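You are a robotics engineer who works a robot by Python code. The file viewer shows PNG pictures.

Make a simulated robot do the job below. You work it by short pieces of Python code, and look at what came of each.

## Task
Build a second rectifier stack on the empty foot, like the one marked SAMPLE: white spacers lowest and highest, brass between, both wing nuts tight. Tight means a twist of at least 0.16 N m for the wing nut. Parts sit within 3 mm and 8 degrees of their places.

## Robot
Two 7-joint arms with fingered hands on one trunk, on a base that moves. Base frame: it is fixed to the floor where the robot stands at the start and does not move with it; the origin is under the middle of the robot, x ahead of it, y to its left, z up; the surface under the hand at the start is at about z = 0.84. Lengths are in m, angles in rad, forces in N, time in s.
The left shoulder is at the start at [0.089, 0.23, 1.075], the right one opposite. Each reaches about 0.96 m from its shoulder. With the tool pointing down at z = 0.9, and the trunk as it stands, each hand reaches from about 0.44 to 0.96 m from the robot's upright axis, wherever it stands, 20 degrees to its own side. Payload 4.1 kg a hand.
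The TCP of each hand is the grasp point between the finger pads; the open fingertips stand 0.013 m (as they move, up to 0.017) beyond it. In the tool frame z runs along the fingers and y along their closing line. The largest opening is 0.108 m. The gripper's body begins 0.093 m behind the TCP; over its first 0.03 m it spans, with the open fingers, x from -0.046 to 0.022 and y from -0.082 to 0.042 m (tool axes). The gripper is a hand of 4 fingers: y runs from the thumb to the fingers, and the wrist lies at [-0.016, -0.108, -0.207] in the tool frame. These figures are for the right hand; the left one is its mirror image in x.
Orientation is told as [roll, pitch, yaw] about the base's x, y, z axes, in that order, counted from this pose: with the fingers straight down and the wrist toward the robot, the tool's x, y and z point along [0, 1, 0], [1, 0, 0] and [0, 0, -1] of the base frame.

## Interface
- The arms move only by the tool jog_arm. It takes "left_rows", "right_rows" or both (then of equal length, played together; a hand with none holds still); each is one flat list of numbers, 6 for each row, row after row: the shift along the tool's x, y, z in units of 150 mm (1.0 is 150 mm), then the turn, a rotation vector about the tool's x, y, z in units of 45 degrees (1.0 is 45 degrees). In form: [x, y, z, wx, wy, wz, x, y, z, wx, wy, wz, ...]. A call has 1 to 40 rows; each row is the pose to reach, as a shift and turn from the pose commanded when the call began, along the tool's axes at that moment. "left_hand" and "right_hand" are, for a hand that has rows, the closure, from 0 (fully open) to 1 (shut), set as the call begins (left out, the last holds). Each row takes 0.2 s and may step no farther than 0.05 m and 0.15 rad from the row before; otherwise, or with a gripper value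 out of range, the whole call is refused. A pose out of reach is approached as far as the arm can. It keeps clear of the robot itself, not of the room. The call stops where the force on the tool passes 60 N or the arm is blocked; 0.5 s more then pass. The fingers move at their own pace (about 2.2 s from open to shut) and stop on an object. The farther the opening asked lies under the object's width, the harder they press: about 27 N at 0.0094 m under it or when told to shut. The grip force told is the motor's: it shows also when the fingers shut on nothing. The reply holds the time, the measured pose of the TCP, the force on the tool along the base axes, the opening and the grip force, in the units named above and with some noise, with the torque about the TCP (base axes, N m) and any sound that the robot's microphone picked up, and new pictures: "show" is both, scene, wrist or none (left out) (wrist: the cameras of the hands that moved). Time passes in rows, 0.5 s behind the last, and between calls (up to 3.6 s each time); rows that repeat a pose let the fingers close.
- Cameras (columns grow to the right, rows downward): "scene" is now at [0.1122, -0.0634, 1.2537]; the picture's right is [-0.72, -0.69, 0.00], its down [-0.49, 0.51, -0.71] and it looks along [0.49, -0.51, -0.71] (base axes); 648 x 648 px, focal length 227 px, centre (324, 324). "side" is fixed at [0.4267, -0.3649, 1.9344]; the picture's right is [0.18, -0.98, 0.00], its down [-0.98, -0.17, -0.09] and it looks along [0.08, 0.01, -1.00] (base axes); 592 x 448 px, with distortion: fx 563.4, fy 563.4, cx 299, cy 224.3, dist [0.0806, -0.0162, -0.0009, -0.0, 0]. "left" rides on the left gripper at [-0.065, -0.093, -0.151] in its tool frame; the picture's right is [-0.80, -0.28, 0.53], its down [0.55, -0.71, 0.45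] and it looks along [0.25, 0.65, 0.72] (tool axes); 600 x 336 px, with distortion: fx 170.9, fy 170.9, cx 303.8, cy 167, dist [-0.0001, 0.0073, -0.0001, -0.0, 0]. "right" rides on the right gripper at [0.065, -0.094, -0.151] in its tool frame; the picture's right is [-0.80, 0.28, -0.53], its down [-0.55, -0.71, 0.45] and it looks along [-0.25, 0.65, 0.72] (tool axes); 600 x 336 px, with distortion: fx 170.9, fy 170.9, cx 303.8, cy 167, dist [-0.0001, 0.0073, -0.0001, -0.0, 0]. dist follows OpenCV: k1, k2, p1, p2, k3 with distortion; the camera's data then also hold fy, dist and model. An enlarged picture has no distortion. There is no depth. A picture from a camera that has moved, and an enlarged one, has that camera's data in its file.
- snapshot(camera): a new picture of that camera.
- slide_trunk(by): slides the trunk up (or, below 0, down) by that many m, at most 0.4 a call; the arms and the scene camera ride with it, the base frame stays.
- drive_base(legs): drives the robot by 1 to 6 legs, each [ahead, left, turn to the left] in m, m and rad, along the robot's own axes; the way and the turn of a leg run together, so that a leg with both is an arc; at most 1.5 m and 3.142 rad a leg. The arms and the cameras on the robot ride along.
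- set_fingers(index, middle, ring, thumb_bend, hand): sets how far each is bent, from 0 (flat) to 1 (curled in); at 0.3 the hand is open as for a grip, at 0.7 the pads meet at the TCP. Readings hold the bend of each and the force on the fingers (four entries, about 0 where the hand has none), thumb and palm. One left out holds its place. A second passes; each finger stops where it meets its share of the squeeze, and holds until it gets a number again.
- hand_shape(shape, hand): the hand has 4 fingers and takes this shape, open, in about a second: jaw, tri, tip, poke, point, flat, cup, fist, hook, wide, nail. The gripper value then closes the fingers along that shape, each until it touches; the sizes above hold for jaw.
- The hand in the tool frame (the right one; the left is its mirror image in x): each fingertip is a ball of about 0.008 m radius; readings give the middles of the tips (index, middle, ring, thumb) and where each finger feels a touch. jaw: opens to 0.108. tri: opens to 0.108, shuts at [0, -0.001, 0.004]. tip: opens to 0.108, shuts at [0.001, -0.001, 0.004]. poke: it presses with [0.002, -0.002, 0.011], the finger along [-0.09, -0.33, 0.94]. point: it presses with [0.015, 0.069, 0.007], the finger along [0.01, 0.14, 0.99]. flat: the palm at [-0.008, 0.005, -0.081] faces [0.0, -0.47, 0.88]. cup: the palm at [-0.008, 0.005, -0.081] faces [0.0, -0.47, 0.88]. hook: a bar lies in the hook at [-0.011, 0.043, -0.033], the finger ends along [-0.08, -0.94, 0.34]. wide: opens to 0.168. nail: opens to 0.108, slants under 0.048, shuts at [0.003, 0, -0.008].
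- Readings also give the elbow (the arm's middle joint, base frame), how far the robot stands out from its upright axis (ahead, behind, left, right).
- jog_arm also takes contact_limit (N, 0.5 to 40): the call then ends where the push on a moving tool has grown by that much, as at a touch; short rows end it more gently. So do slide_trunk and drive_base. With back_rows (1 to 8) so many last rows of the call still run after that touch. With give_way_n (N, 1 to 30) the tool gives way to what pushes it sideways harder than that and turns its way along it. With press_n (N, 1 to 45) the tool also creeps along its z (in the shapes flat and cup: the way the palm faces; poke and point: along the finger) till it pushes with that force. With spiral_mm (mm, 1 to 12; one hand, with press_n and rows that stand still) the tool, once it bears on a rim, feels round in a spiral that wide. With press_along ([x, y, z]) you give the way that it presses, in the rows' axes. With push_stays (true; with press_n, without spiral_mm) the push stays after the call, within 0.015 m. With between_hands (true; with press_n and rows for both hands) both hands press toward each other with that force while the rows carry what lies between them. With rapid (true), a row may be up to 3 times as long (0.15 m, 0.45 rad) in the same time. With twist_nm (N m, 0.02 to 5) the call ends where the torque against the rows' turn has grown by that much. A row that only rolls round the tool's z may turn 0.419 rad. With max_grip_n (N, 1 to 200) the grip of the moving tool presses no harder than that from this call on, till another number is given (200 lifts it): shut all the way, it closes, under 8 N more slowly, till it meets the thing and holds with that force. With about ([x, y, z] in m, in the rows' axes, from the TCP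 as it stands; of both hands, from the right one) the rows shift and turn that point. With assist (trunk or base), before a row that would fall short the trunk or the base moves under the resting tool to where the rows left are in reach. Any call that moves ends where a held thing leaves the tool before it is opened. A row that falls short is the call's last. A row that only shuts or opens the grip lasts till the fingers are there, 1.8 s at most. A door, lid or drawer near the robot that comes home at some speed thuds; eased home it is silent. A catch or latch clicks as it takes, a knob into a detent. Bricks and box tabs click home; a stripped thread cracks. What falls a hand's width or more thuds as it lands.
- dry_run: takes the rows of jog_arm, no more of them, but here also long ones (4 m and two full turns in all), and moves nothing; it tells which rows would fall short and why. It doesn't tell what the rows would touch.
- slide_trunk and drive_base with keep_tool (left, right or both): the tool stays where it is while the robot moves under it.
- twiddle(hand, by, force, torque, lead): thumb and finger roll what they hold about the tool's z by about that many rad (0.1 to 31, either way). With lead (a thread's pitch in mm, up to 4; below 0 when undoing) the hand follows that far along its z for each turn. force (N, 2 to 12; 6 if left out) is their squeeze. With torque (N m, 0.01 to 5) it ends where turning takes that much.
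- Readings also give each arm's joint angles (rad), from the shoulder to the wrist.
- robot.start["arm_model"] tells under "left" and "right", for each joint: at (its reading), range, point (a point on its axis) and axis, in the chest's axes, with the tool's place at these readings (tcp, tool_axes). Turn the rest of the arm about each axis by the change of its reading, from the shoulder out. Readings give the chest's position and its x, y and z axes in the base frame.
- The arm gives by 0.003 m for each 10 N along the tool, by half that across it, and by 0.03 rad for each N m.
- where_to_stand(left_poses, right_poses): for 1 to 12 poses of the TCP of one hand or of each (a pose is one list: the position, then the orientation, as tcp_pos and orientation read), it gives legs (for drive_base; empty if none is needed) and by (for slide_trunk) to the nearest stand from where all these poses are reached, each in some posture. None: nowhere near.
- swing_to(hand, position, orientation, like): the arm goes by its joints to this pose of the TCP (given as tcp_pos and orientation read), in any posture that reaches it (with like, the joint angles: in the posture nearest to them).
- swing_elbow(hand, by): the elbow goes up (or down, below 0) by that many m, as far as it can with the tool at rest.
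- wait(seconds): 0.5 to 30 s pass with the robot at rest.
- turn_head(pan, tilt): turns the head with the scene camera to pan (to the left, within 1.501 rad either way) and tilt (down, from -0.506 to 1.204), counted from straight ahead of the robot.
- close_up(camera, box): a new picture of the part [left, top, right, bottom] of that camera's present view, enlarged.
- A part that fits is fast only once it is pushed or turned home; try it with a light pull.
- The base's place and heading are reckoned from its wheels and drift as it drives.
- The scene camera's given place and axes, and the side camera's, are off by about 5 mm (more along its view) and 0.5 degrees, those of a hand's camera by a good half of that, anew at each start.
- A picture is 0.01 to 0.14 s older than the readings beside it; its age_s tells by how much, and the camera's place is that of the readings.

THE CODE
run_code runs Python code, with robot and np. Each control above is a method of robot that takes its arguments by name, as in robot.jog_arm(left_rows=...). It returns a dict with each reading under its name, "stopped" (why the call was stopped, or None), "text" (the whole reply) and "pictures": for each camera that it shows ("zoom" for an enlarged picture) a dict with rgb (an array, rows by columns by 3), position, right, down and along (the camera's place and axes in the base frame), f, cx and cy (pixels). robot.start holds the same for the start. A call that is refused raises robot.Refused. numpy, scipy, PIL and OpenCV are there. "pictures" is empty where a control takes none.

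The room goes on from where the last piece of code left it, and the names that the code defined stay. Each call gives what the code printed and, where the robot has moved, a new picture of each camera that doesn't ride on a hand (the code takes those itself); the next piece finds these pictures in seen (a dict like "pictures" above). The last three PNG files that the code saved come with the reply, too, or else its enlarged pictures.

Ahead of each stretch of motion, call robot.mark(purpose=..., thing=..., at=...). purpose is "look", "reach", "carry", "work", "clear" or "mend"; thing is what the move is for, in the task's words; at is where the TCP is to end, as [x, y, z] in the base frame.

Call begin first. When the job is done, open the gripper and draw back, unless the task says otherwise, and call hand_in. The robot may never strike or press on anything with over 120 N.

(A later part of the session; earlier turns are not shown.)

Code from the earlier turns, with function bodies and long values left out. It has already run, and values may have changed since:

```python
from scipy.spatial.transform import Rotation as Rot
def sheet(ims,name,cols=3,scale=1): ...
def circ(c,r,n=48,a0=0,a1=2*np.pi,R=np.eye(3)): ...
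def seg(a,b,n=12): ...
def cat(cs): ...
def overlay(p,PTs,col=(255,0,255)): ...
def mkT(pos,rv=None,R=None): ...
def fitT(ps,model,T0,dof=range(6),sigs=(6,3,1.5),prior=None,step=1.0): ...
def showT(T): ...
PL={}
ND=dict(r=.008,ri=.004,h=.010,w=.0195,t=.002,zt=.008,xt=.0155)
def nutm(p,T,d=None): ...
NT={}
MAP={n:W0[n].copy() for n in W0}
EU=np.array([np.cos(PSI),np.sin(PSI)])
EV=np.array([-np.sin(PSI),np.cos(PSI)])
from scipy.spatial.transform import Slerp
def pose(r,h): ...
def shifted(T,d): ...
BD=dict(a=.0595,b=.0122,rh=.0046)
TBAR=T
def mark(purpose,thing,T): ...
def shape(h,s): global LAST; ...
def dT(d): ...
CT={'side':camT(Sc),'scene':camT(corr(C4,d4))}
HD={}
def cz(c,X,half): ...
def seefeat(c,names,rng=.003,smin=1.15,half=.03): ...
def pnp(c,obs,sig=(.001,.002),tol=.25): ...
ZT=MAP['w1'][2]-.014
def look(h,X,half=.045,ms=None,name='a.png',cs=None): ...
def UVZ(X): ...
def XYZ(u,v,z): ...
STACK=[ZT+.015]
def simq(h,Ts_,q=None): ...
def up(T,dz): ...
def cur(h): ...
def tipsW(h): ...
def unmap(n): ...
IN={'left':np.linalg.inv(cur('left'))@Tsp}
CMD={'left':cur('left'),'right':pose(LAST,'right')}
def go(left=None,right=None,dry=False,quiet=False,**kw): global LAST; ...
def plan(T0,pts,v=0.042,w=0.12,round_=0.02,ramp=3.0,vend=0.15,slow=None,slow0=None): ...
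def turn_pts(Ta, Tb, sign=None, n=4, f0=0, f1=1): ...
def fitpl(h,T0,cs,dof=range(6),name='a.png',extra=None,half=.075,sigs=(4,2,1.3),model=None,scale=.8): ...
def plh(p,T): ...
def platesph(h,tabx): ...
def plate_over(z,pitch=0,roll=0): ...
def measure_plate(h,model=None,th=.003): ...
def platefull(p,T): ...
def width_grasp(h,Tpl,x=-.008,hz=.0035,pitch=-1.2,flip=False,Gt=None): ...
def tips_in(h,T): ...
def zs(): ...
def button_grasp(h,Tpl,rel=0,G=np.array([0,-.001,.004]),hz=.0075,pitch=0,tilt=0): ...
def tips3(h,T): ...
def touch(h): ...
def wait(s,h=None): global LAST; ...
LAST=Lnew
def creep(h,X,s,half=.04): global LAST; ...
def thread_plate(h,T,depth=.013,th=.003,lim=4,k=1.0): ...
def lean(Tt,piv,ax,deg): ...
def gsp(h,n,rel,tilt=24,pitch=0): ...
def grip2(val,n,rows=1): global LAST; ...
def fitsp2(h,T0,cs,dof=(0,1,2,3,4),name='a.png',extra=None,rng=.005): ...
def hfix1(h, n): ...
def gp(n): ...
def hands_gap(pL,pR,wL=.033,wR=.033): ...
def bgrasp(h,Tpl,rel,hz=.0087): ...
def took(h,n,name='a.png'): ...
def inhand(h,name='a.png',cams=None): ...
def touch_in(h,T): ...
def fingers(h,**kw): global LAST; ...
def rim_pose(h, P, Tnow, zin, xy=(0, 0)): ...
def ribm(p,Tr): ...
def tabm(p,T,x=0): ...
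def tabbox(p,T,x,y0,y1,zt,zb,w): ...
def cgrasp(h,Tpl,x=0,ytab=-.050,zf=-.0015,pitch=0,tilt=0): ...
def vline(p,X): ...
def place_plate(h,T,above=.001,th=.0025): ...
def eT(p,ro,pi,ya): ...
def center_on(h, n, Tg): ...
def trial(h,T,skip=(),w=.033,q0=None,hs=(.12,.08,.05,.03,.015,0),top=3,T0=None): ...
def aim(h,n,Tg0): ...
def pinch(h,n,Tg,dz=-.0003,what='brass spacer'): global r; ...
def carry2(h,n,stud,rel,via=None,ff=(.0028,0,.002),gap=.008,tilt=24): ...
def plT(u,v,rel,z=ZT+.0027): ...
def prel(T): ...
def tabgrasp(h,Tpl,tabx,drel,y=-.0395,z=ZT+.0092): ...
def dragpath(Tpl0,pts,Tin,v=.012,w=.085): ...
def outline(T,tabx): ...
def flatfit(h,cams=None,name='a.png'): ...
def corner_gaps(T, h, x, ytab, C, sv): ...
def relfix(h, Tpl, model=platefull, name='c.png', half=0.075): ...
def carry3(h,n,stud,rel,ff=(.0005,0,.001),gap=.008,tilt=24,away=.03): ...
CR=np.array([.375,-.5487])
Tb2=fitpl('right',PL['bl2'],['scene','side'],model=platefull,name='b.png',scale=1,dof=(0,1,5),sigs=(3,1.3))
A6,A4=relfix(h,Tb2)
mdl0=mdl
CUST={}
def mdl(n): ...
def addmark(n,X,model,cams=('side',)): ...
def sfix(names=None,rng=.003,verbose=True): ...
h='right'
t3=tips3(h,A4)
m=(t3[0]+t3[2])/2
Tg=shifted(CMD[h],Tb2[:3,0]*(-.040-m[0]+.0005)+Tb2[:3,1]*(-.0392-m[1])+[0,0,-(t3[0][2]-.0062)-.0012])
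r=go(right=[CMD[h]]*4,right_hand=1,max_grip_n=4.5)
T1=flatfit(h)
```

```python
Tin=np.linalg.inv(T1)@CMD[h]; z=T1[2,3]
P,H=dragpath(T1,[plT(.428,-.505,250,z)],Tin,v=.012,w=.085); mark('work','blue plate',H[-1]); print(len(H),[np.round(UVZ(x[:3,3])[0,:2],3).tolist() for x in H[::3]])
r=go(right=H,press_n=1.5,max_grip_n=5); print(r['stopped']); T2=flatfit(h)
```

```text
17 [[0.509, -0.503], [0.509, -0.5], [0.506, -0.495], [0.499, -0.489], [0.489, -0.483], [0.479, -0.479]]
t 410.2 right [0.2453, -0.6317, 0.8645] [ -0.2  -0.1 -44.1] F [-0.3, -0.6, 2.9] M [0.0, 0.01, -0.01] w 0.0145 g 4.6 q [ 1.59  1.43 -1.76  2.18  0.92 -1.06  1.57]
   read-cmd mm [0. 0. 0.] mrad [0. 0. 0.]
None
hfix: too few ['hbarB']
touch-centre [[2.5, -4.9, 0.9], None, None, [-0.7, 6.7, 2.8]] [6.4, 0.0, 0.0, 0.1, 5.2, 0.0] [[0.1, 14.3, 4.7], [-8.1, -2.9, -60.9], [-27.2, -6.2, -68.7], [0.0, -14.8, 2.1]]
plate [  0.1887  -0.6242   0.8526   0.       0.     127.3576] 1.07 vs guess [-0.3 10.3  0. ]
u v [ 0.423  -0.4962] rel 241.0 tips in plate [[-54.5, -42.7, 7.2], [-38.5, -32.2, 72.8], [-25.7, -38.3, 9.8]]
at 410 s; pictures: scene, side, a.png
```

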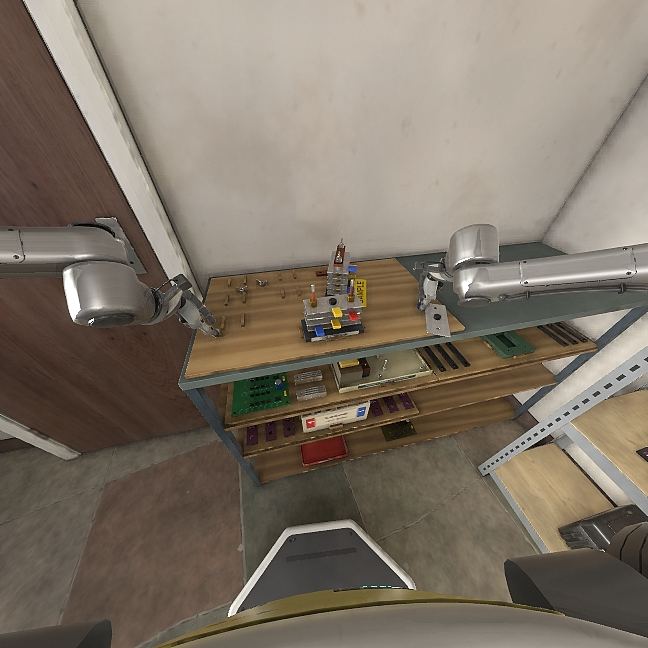

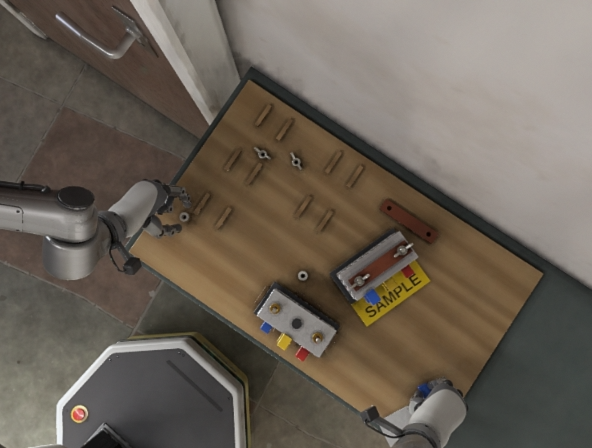

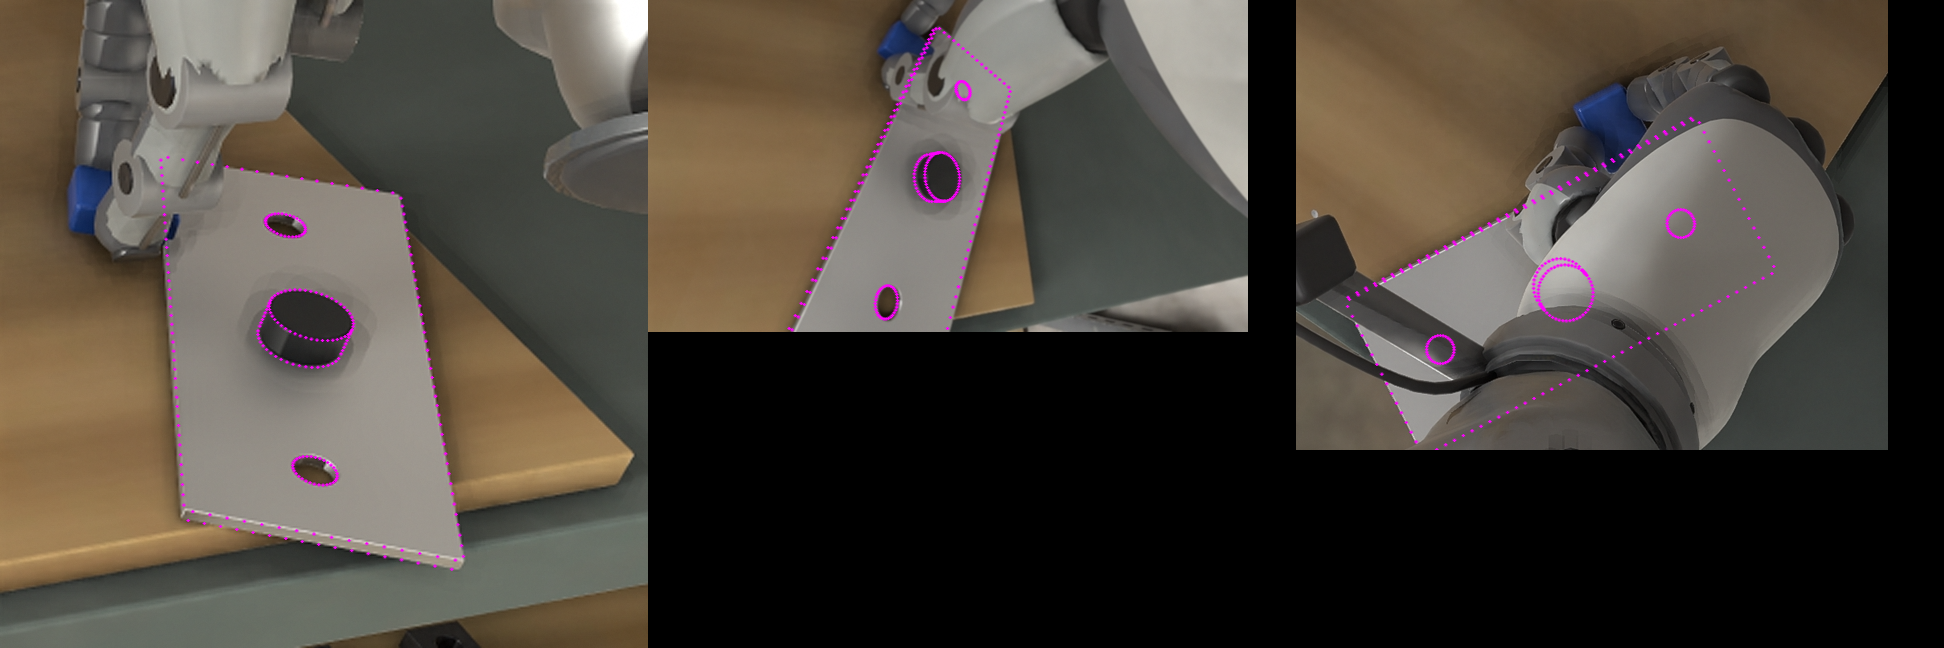

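```python
Tc_=lean(CMD[h],tipsW(h)[0],CMD[h][:3,0],0)
for sgn in(1,-1):
    Tt=lean(CMD[h],tipsW(h)[0],CMD[h][:3,0],sgn*2.0)
    if (Tt@np.r_[0,-.015,.003,1])[2]<(CMD[h]@np.r_[0,-.015,.003,1])[2]: Tc_=Tt
z=T2[2,3]; Tin0=np.linalg.inv(T2)@CMD[h]; Tin=np.linalg.inv(T2)@Tc_
P,H=dragpath(T2,[plT(.402,-.522,292,z),plT(.389,-.536,304,z)],Tin,v=.012,w=.085)
H[0]=P[0]@mkT((Tin0[:3,3]+Tin[:3,3])/2,R=Slerp([0,1],Rot.from_matrix([Tin0[:3,:3],Tin[:3,:3]]))(.5).as_matrix())
mark('work','blue plate',H[-1]); print(len(H),[np.round(UVZ(x[:3,3])[0,:2],3).tolist() for x in H[::3]])
r=go(right=H,press_n=1.5,max_grip_n=4); print(r['stopped']); T3=flatfit(h); print(corner_gaps(T3,h,-.0035,-.028,CR,1))
```

```text
16 [[0.477, -0.48], [0.468, -0.475], [0.453, -0.471], [0.436, -0.469], [0.414, -0.474], [0.4, -0.48]]
t 413.8 right [0.1733, -0.6012, 0.8639] [-0.2 -2.6 19. ] F [1.2, 1.1, 3.0] M [-0.02, 0.03, -0.01] w 0.014 g 3.7 q [ 1.63  1.68 -1.75  2.18  1.85 -0.57 -0.19]
   read-cmd mm [0. 0. 0.] mrad [0. 0. 0.]
None
touch-centre [[1.3, -4.5, 0.3], None, None, [-1.3, 6.1, 1.1]] [5.5, 0.0, 0.0, 0.0, 3.7, 0.1] [[-0.3, 14.7, 5.3], [-8.1, -2.9, -60.9], [-27.2, -6.2, -68.7], [0.4, -15.2, 3.1]]
plate [   0.1441   -0.6477    0.8526    0.        0.     -167.0803] 0.86 vs guess [ 2.5 -0.3  0. ]
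u v [ 0.3916 -0.5356] rel -53.4 tips in plate [[-53.9, -40.8, 7.4], [-34.2, -31.1, 72.8], [-24.1, -38.3, 8.2]]
('pads off board', array([ 6.9, 18.2,  5.7]), 'middle inside', array([16.6, 13.1]))
at 414 s; pictures: scene, side, a.png
```

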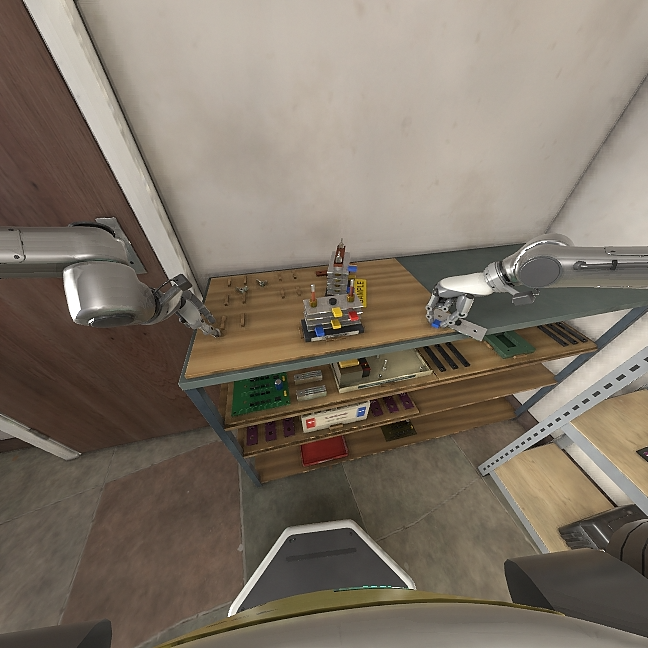

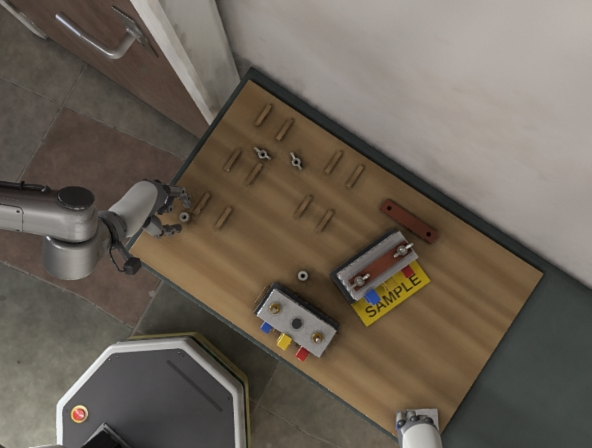

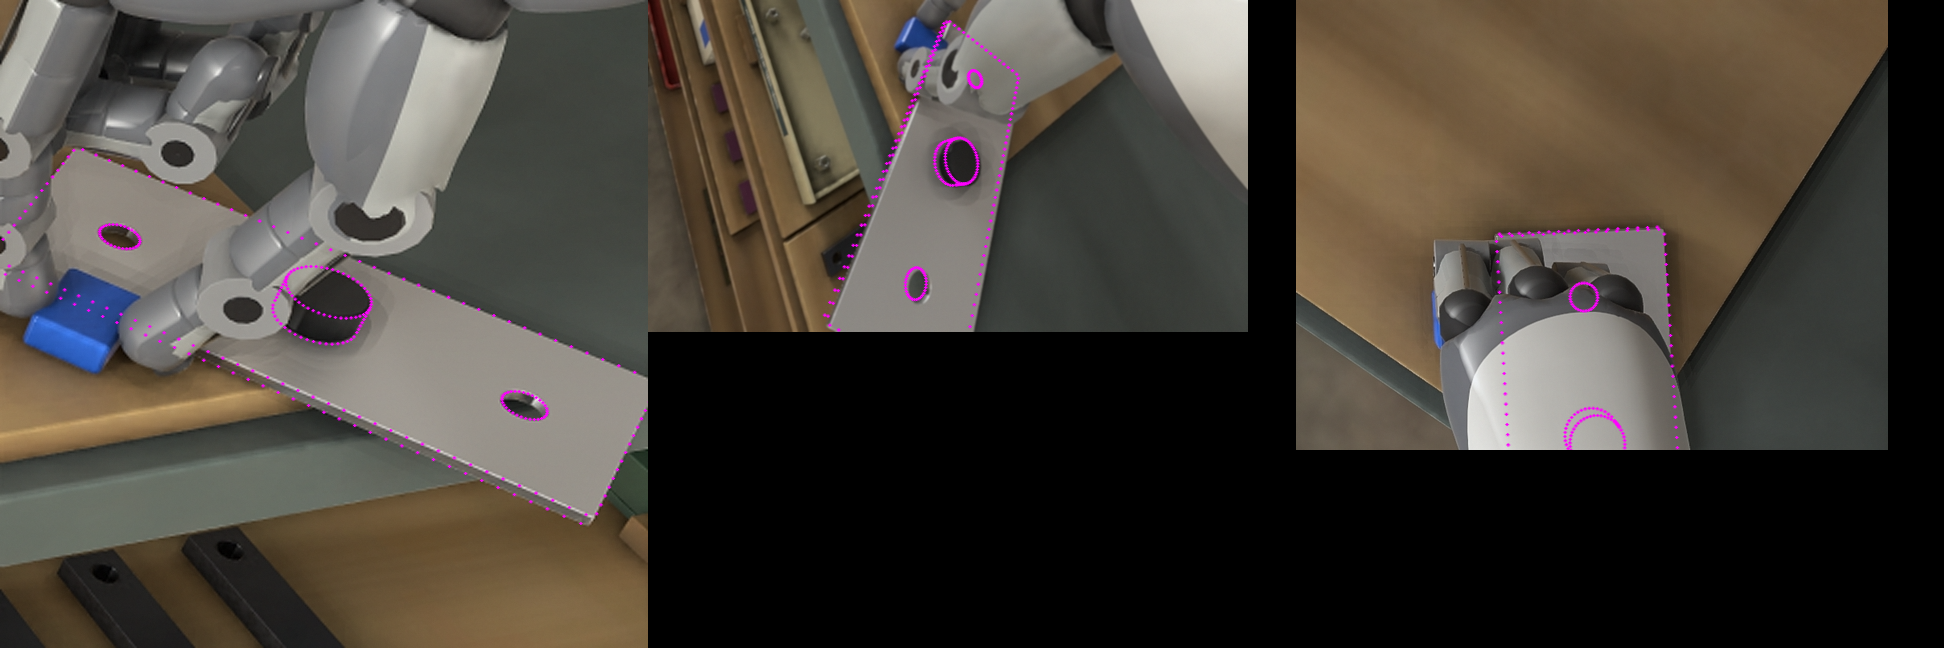

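```python
d=np.r_[-.0047*EU-.0024*EV,0]; pth=[shifted(CMD[h],d*f) for f in(.3,.7,1,1)]; mark('work','blue plate',pth[-1]); r=go(right=pth); T4=flatfit(h,cams=['scene','side']); print(corner_gaps(T4,h,-.0035,-.028,CR,1))
def edges(C,sv): return cat([seg(XYZ(C[0],C[1],ZT),XYZ(C[0]+.12,C[1],ZT),30),seg(XYZ(C[0],C[1],ZT),XYZ(C[0],C[1]+sv*.12,ZT),30)])
ps=[cz(c,XYZ(.40,-.52,ZT),.06) for c in('scene','side')]; sheet([overlay(p,[edges(CR,1),platefull(p,T4)]) for p in ps],'b.png',2)
```

```text
t 414.6 right [0.1679, -0.601, 0.8631] [-0.1 -2.5 18.9] F [2.3, 0.6, 2.5] M [0.02, -0.01, 0.03] w 0.014 g 4.4 q [ 1.63  1.69 -1.75  2.19  1.86 -0.57 -0.2 ]
   read-cmd mm [-0.1  0.5 -0.8] mrad [ 0.  2. -2.]
hfix: too few ['sS']
touch-centre [[1.4, -5.2, -0.2], None, None, [-0.4, 6.5, 1.0]] [5.1, 0.0, 0.0, 0.0, 3.4, 0.0] [[-0.3, 14.7, 5.3], [-8.1, -2.9, -60.9], [-27.2, -6.2, -68.7], [0.4, -15.2, 3.1]]
plate [   0.1403   -0.6491    0.8526    0.        0.     -165.4778] 0.91 vs guess [ 1.9 -1.   0. ]
u v [ 0.3888 -0.5384] rel -51.8 tips in plate [[-53.6, -40.5, 5.9], [-33.8, -31.3, 71.2], [-23.7, -38.9, 6.7]]
('pads off board', array([ 8.8, 20.6,  9.3]), 'middle inside', array([13.8, 10.3]))
at 415 s; pictures: scene, side, a.png, b.png
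```

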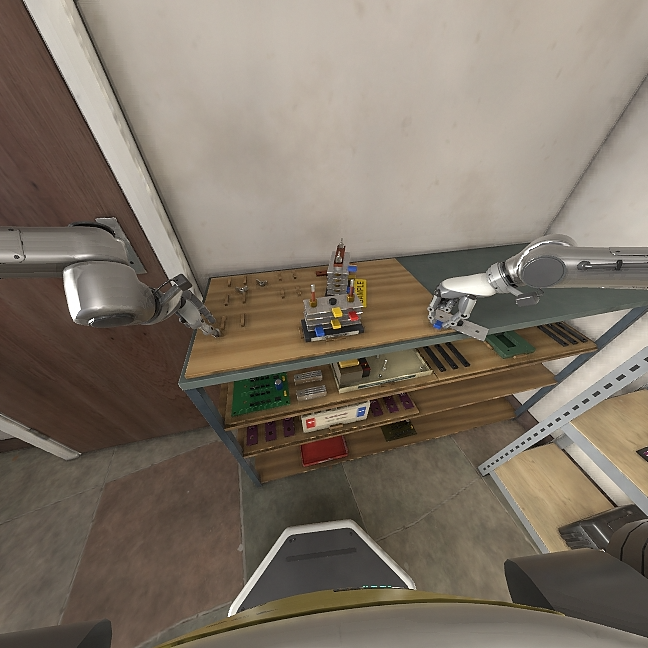

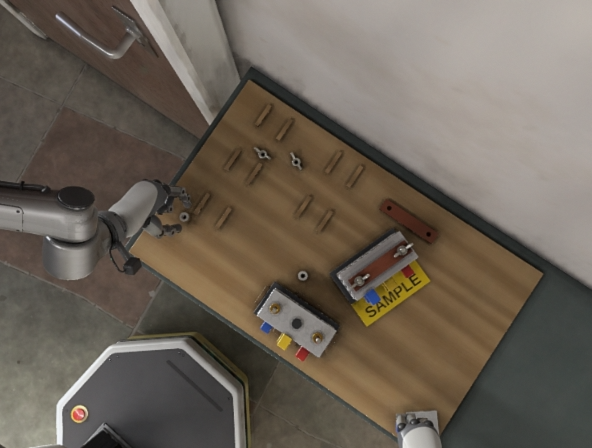

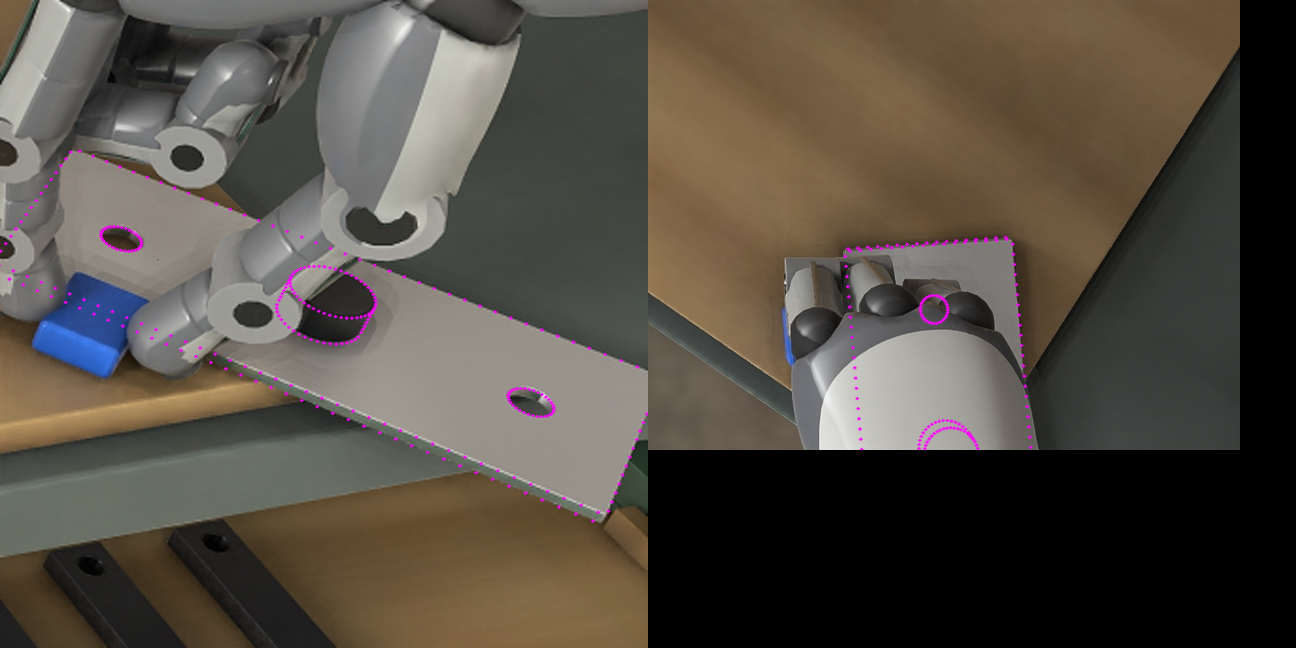

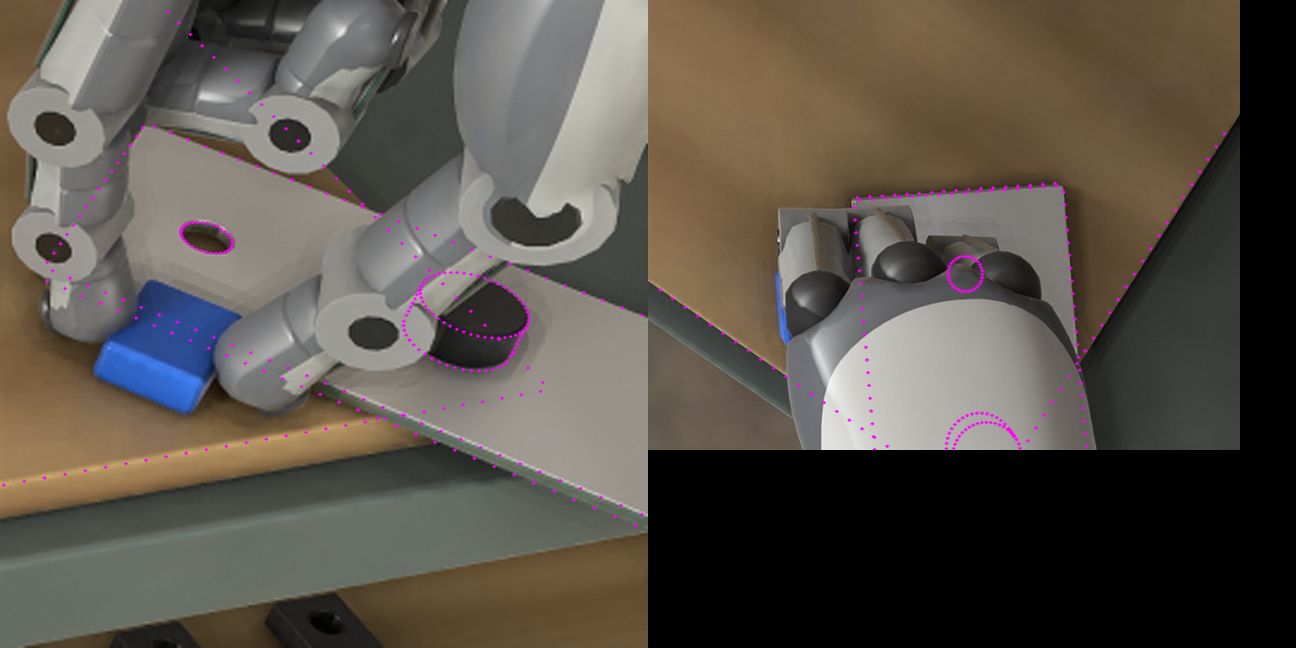

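```python
PL['bl2']=T4; T0=CMD[h]
TgR=cgrasp(h,T4,x=-.0027,ytab=-.028,zf=-.0013); Thov=shifted(up(TgR,.027),[0,0,0])
Ta=shifted(up(T0,.016),-T4[:3,1]*.001)
pth=[T0]*2+plan(T0,[Ta]+turn_pts(up(Ta,.008),Thov,-1,3),v=.03,w=.14,slow0=(.008,.008),round_=.01)
print(len(pth),simq(h,pth)[1],go(right=pth,dry=True)[:40]); print(np.round([x[2,3] for x in pth],3))
mark('reach','blue plate',Thov); r=go(right=pth,right_hand=.66); shape(h,'tri')
sfix(); T5=fitpl(h,T4,['scene','side'],model=platefull,scale=1,sigs=(5,3,1.3),dof=(0,1,5),name='b.png'); print(corner_gaps(T5,h,-.0027,-.028,CR,1))
A6,A4=relfix(h,T5)
```

```text
18 q [ 1.64  1.59 -1.77  2.38  1.01 -1.43  2.  ] margin 0.11(j4) err 0.0000 dq 0.28 elb [ 0.05 -0.67  1.17] every row is in reach
right fingertips a
[0.864 0.864 0.868 0.876 0.881 0.882 0.884 0.885 0.886 0.885 0.885 0.885 0.884 0.884 0.883 0.883 0.883 0.882]
t 419.6 right [0.1438, -0.6488, 0.8815] [ -0.3   0.3 -75.5] F [0.1, 0.0, -0.6] M [-0.04, -0.01, 0.01] w 0.0366 g 0.0 q [ 1.64  1.58 -1.76  2.37  1.02 -1.44  2.  ]
   read-cmd mm [ 0.7  0.1 -1. ] mrad [4. 6. 0.]
right tri [0.31, 0.36, 0.95, 0.31] [[0.0081, 0.0605, 0.004], [-0.0098, 0.0526, 0.0035], [-0.0266, -0.0079, -0.0595], [-0.0069, -0.0607, 0.0019]] 0.1
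scene [ 0.2  1.2  0.7 -0.4 -0.1 -0.1] ['sL', 'sR', 'sS', 'dtop']
plate [   0.1399   -0.6496    0.8526    0.        0.     -164.9997] 1.15 vs guess [-0.4 -0.5  0. ]
('pads off board', array([ 9.7, 21.5, 10.4]), 'middle inside', array([13.6,  9.7]))
6dof [ 1.  -3.9 -7.4] [5.91 4.6  1.72] 4dof [ 0.3 -0.7 -0. ] 1.26 1.39
  tips in plate 6 [[-12.7, 59.9, 24.9], [4.8, 51.6, 27.9], [-2.3, -60.7, 41.1]] 
  tips in plate 4 [[-11.7, 59.9, 24.5], [6.1, 52.0, 25.2], [2.7, -61.3, 27.3]]
at 421 s; pictures: scene, side, b.png, c.png
```

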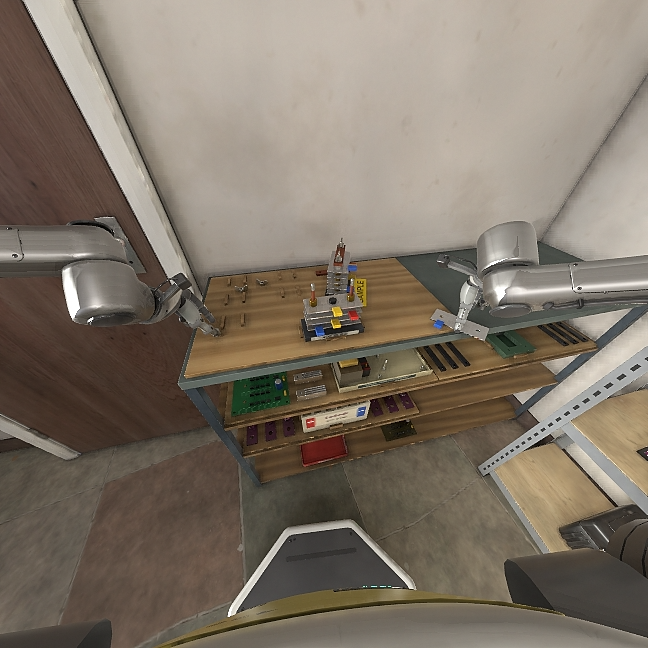

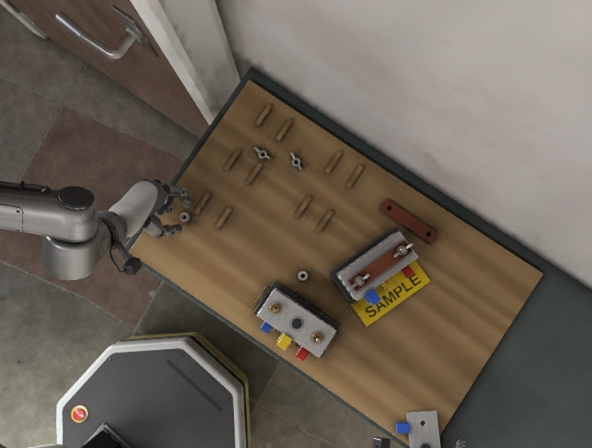

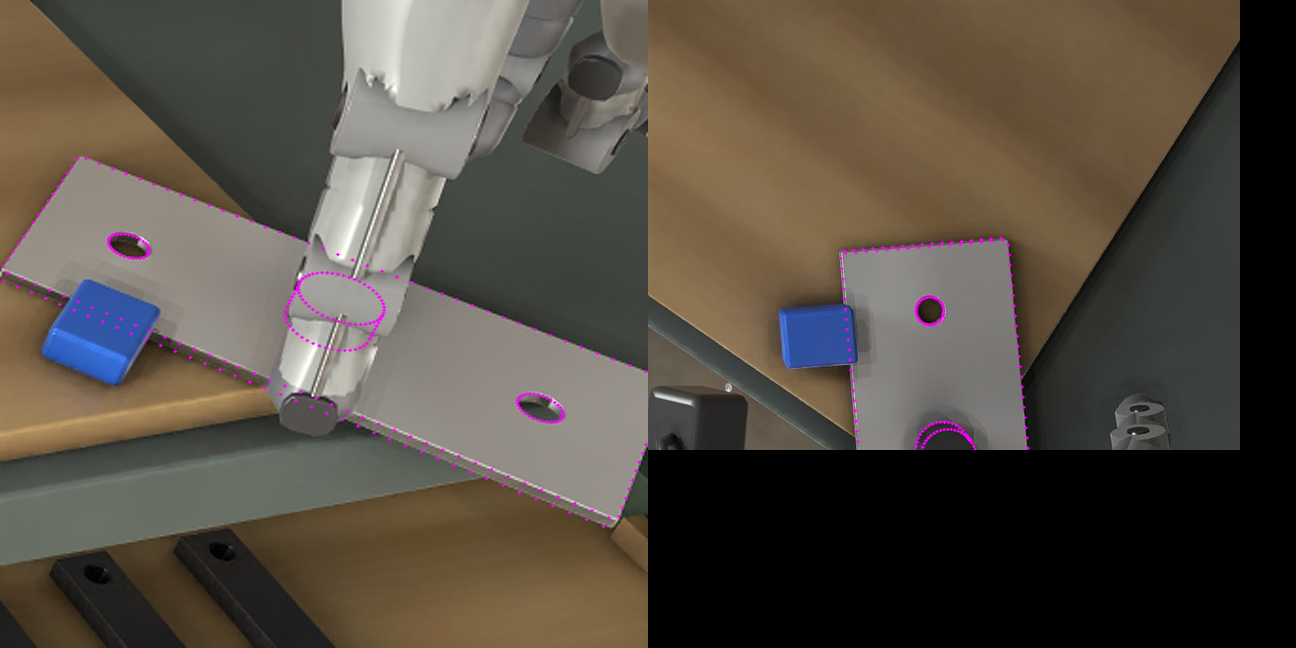

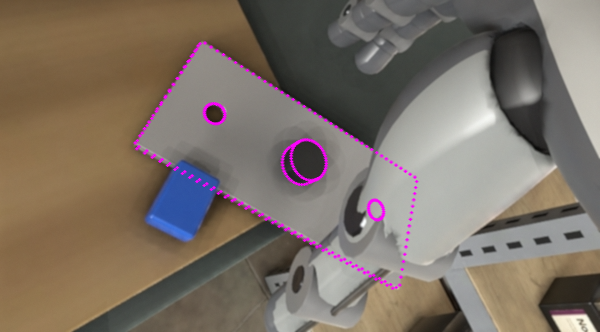

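```python
Tg=cgrasp(h,A4,x=-.0032,ytab=-.028,zf=-.0019,pitch=-.9); d=(Tg-cur(h))[:3,3]; print('to go',np.round(d*1e3,1),np.round(showT(np.linalg.inv(cur(h))@Tg)[3:],2))
D=Tg@np.linalg.inv(cur(h)); Tc=mkT(CMD[h][:3,3]+d+[0,0,.0005],R=D[:3,:3]@CMD[h][:3,:3]); mark('reach','blue plate',Tc)
r=go(right=[up(Tc,.019),up(Tc,.011),up(Tc,.005),up(Tc,.002),up(Tc,.0005),Tc],right_hand=.36); touch(h)
A6,A4=relfix(h,T5); print('by readings',np.round(tips3(h,T5)*1e3,1).tolist())
ps=look(h,tipsW(h)[3],.035,cs=['scene',h],name='b.png')
```

```text
to go [ -0.4  -1.2 -26.5] [-1.19  0.4  -0.23]
t 422.3 right [0.1429, -0.6497, 0.856] [  0.2  -1.  -75.4] F [0.2, 0.4, -0.2] M [-0.03, -0.03, 0.03] w 0.0688 g 0.0 q [ 1.58  1.56 -1.78  2.38  0.92 -1.42  2.06]
   read-cmd mm [ 0.3  0.4 -0.4] mrad [ 3.  5. -3.]
touch-centre [None, None, None, None] [0.1, 0.1, 0.0, 0.0, 0.0, 0.0] [[9.2, 42.8, 5.5], [-8.9, 43.0, 3.9], [-26.6, -7.9, -59.5], [-3.8, -42.1, 1.9]]
6dof [ 0.  -0.8  0.9] [ 0.22 -0.35 -0.12] 4dof [ 0.1 -0.7  0.9] 1.3 1.3
  tips in plate 6 [[-12.0, 43.1, -2.3], [6.1, 43.1, -0.9], [0.6, -41.9, 0.1]] 
  tips in plate 4 [[-11.8, 43.1, -2.2], [6.3, 43.2, -0.7], [0.5, -41.9, -0.1]]
by readings [[-11.8, 43.8, -1.3], [6.3, 43.9, 0.2], [0.6, -41.2, 0.8]]
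at 422 s; pictures: scene, side, c.png, b.png
```

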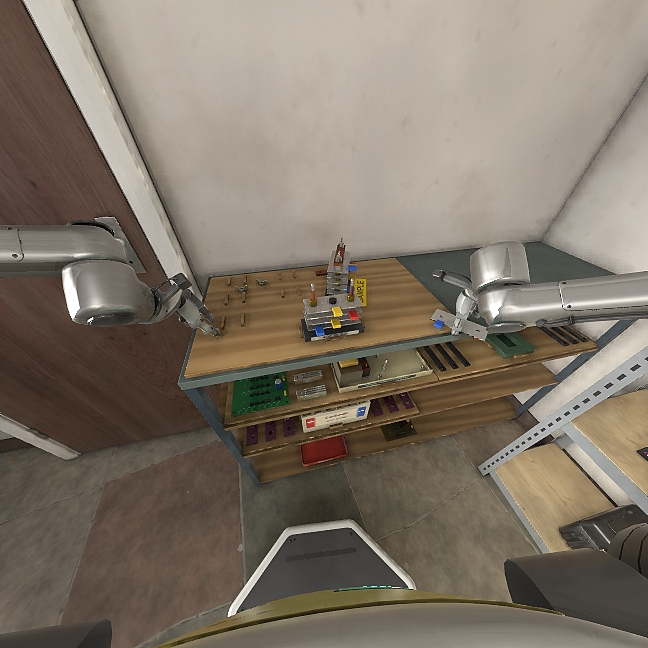

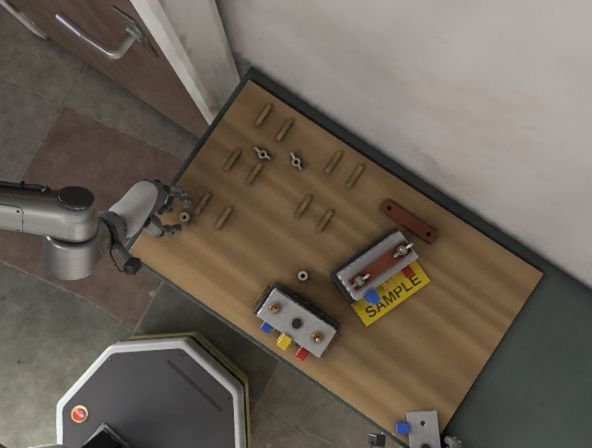

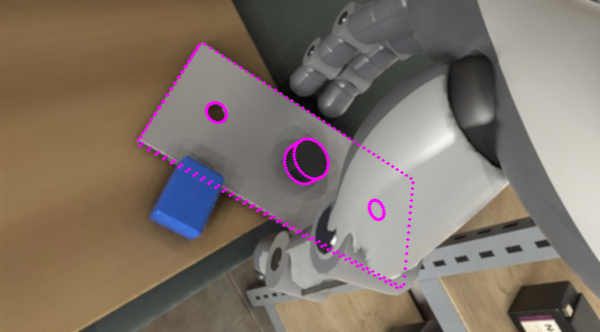

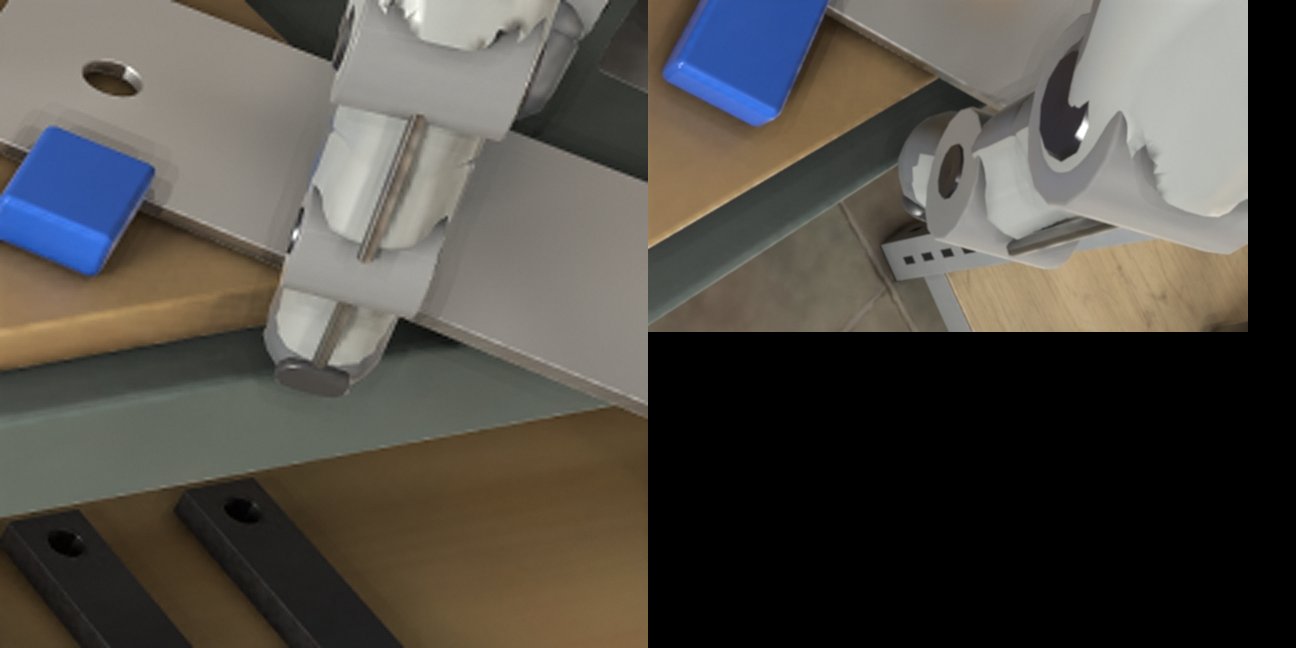

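```python
Tg=shifted(CMD[h],-T5[:3,1]*.0008+[0,0,-.0007])
r=go(right=[Tg]*5,right_hand=1,max_grip_n=7); IN[h]=np.linalg.inv(cur(h))@A4
A6,A4=relfix(h,T5); T1=inhand(h,cams=['scene',h,'side']); print(corner_gaps(T1,h,-.003,-.028,CR,1))
```

```text
t 423.8 right [0.1426, -0.6472, 0.8568] [  0.2  -1.  -75.4] F [-0.2, -0.3, 0.1] M [0.04, -0.01, -0.01] w 0.0528 g 6.2 q [ 1.58  1.56 -1.78  2.38  0.92 -1.42  2.06]
   read-cmd mm [0.2 2.1 1.1] mrad [ 3.  5. -3.]
6dof [0.2 2.1 1.6] [-0.44 -0.16 -0.24] 4dof [0.2 2.1 1.6] 1.23 1.23
  tips in plate 6 [[-13.0, 35.7, -0.4], [6.4, 34.8, -1.4], [1.0, -33.7, -0.9]] 
  tips in plate 4 [[-13.0, 35.7, -0.7], [6.5, 34.8, -1.6], [0.9, -33.7, -0.7]]
hfix: too few []
touch-centre [[-0.1, -7.1, 0.1], [-0.1, -6.1, -0.7], None, [-0.2, 7.1, 0.6]] [1.9, 2.7, 0.0, 0.1, 4.9, 0.1] [[10.7, 35.2, 4.0], [-8.8, 34.4, 4.8], [-27.6, -7.4, -60.6], [-3.5, -34.1, 2.7]]
plate [   0.1397   -0.6478    0.8527    0.0898    0.0241 -164.9224] 1.07 vs guess [-0.3  2.5 -0.8]
tips in plate [[-13.4, 35.5, 0.7], [6.1, 34.6, -0.2], [0.2, -33.9, 0.9]] IN [ -0.003   -0.0002   0.0041 179.1143   0.1396 179.5216]
('pads off board', array([ 7.9, 19.8, 11.1]), 'middle inside', array([12.6, 11.2]))
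at 424 s; pictures: scene, side, c.png, a.png
```

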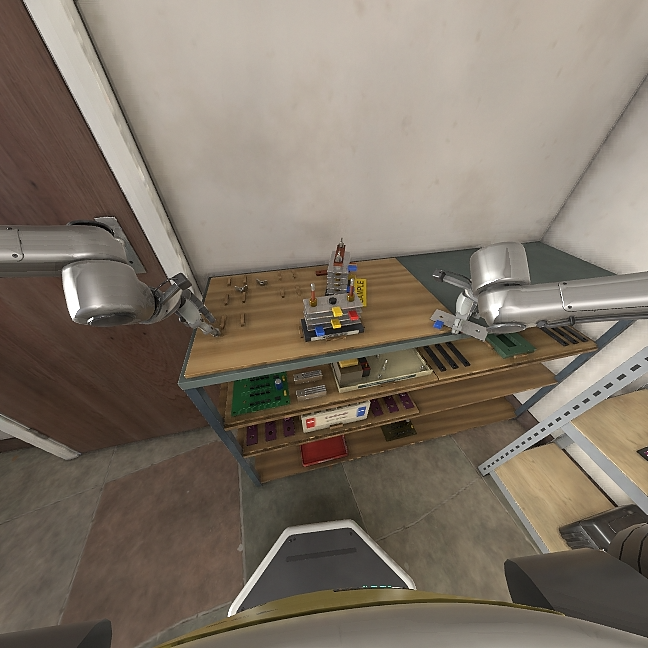

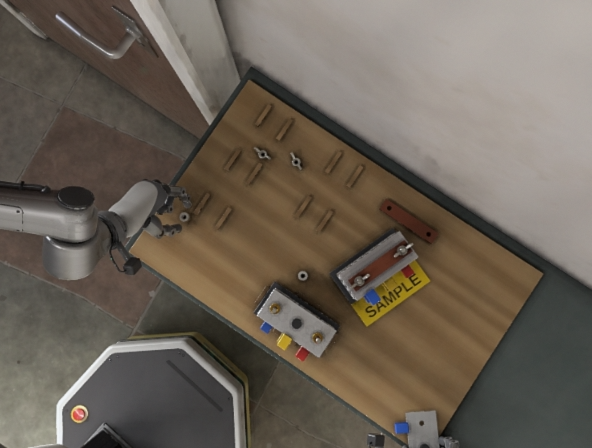

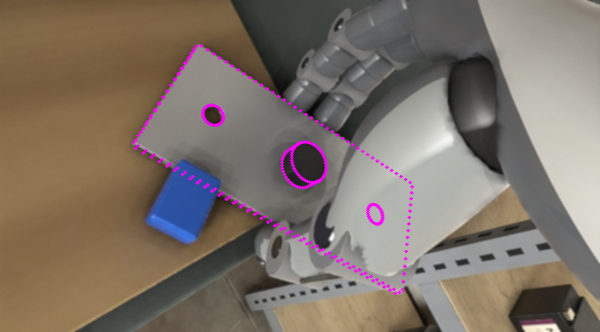

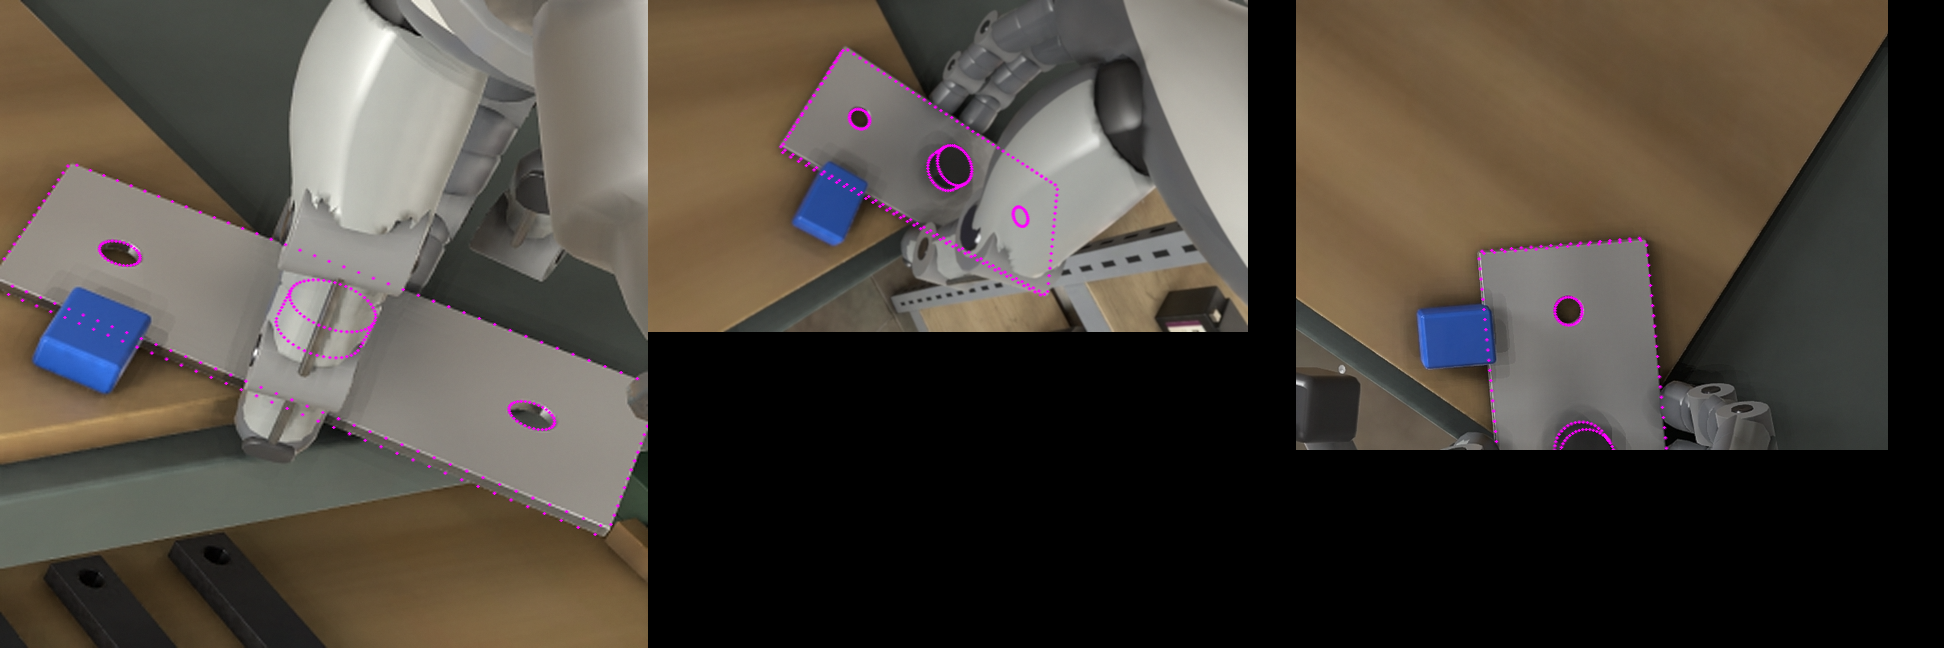

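```python
INh=np.linalg.inv(pose(LAST,h))@A4; T0=CMD[h]; pth=[up(T0,z) for z in(.001,.003,.005)]; mark('carry','blue plate',pth[-1]); r=go(right=pth); touch(h)
def handrel(h,model=platefull,name='c.png',half=.075):
    global INh
    HD.pop(h,None); G_=cur(h)@INh; ps=[cz(h,G_[:3,3],half)]; T,s=fitT(ps,model,G_,range(6),(3,1.3)); INh=np.linalg.inv(cur(h))@T
    print('in hand',showT(INh),round(s,2),'tips',np.round(tips3(h,T)*1e3,1).tolist()); sheet([overlay(ps[0],[model(ps[0],T)])],name,1); return T
print('before',showT(INh)); T2=handrel(h); T2s=fitpl(h,up(T1,.005),['scene','side'],model=platefull,scale=1,sigs=(3,1.3))
```

```text
t 424.9 right [0.1429, -0.6474, 0.8618] [  0.2  -1.  -75.4] F [0.0, -0.3, -0.3] M [0.01, 0.01, 0.01] w 0.0514 g 7.1 q [ 1.58  1.56 -1.78  2.38  0.93 -1.42  2.05]
   read-cmd mm [0.5 1.9 1.1] mrad [ 3.  5. -3.]
touch-centre [[0.4, -5.6, 0.8], [0.0, -6.4, -0.7], None, [-0.1, 5.9, 0.9]] [3.1, 3.6, 0.1, 0.0, 6.7, 0.1] [[8.3, 33.7, 3.6], [-8.8, 34.4, 4.8], [-26.6, -4.5, -70.8], [-3.5, -34.1, 2.7]]
before [ -0.0024  -0.0004   0.0026 179.0251   0.1667 179.6933]
in hand [ -0.0021  -0.0004   0.0026 178.9759   0.084  179.3963] 1.24 tips [[-10.1, 34.2, -0.4], [7.0, 34.7, -1.6], [1.0, -33.7, -0.7]]
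plate [   0.1401   -0.6488    0.857     0.5657   -0.3072 -164.787 ] 1.1 vs guess [ 0.4 -1.  -0.7]
at 425 s; pictures: scene, side, c.png, a.png
```

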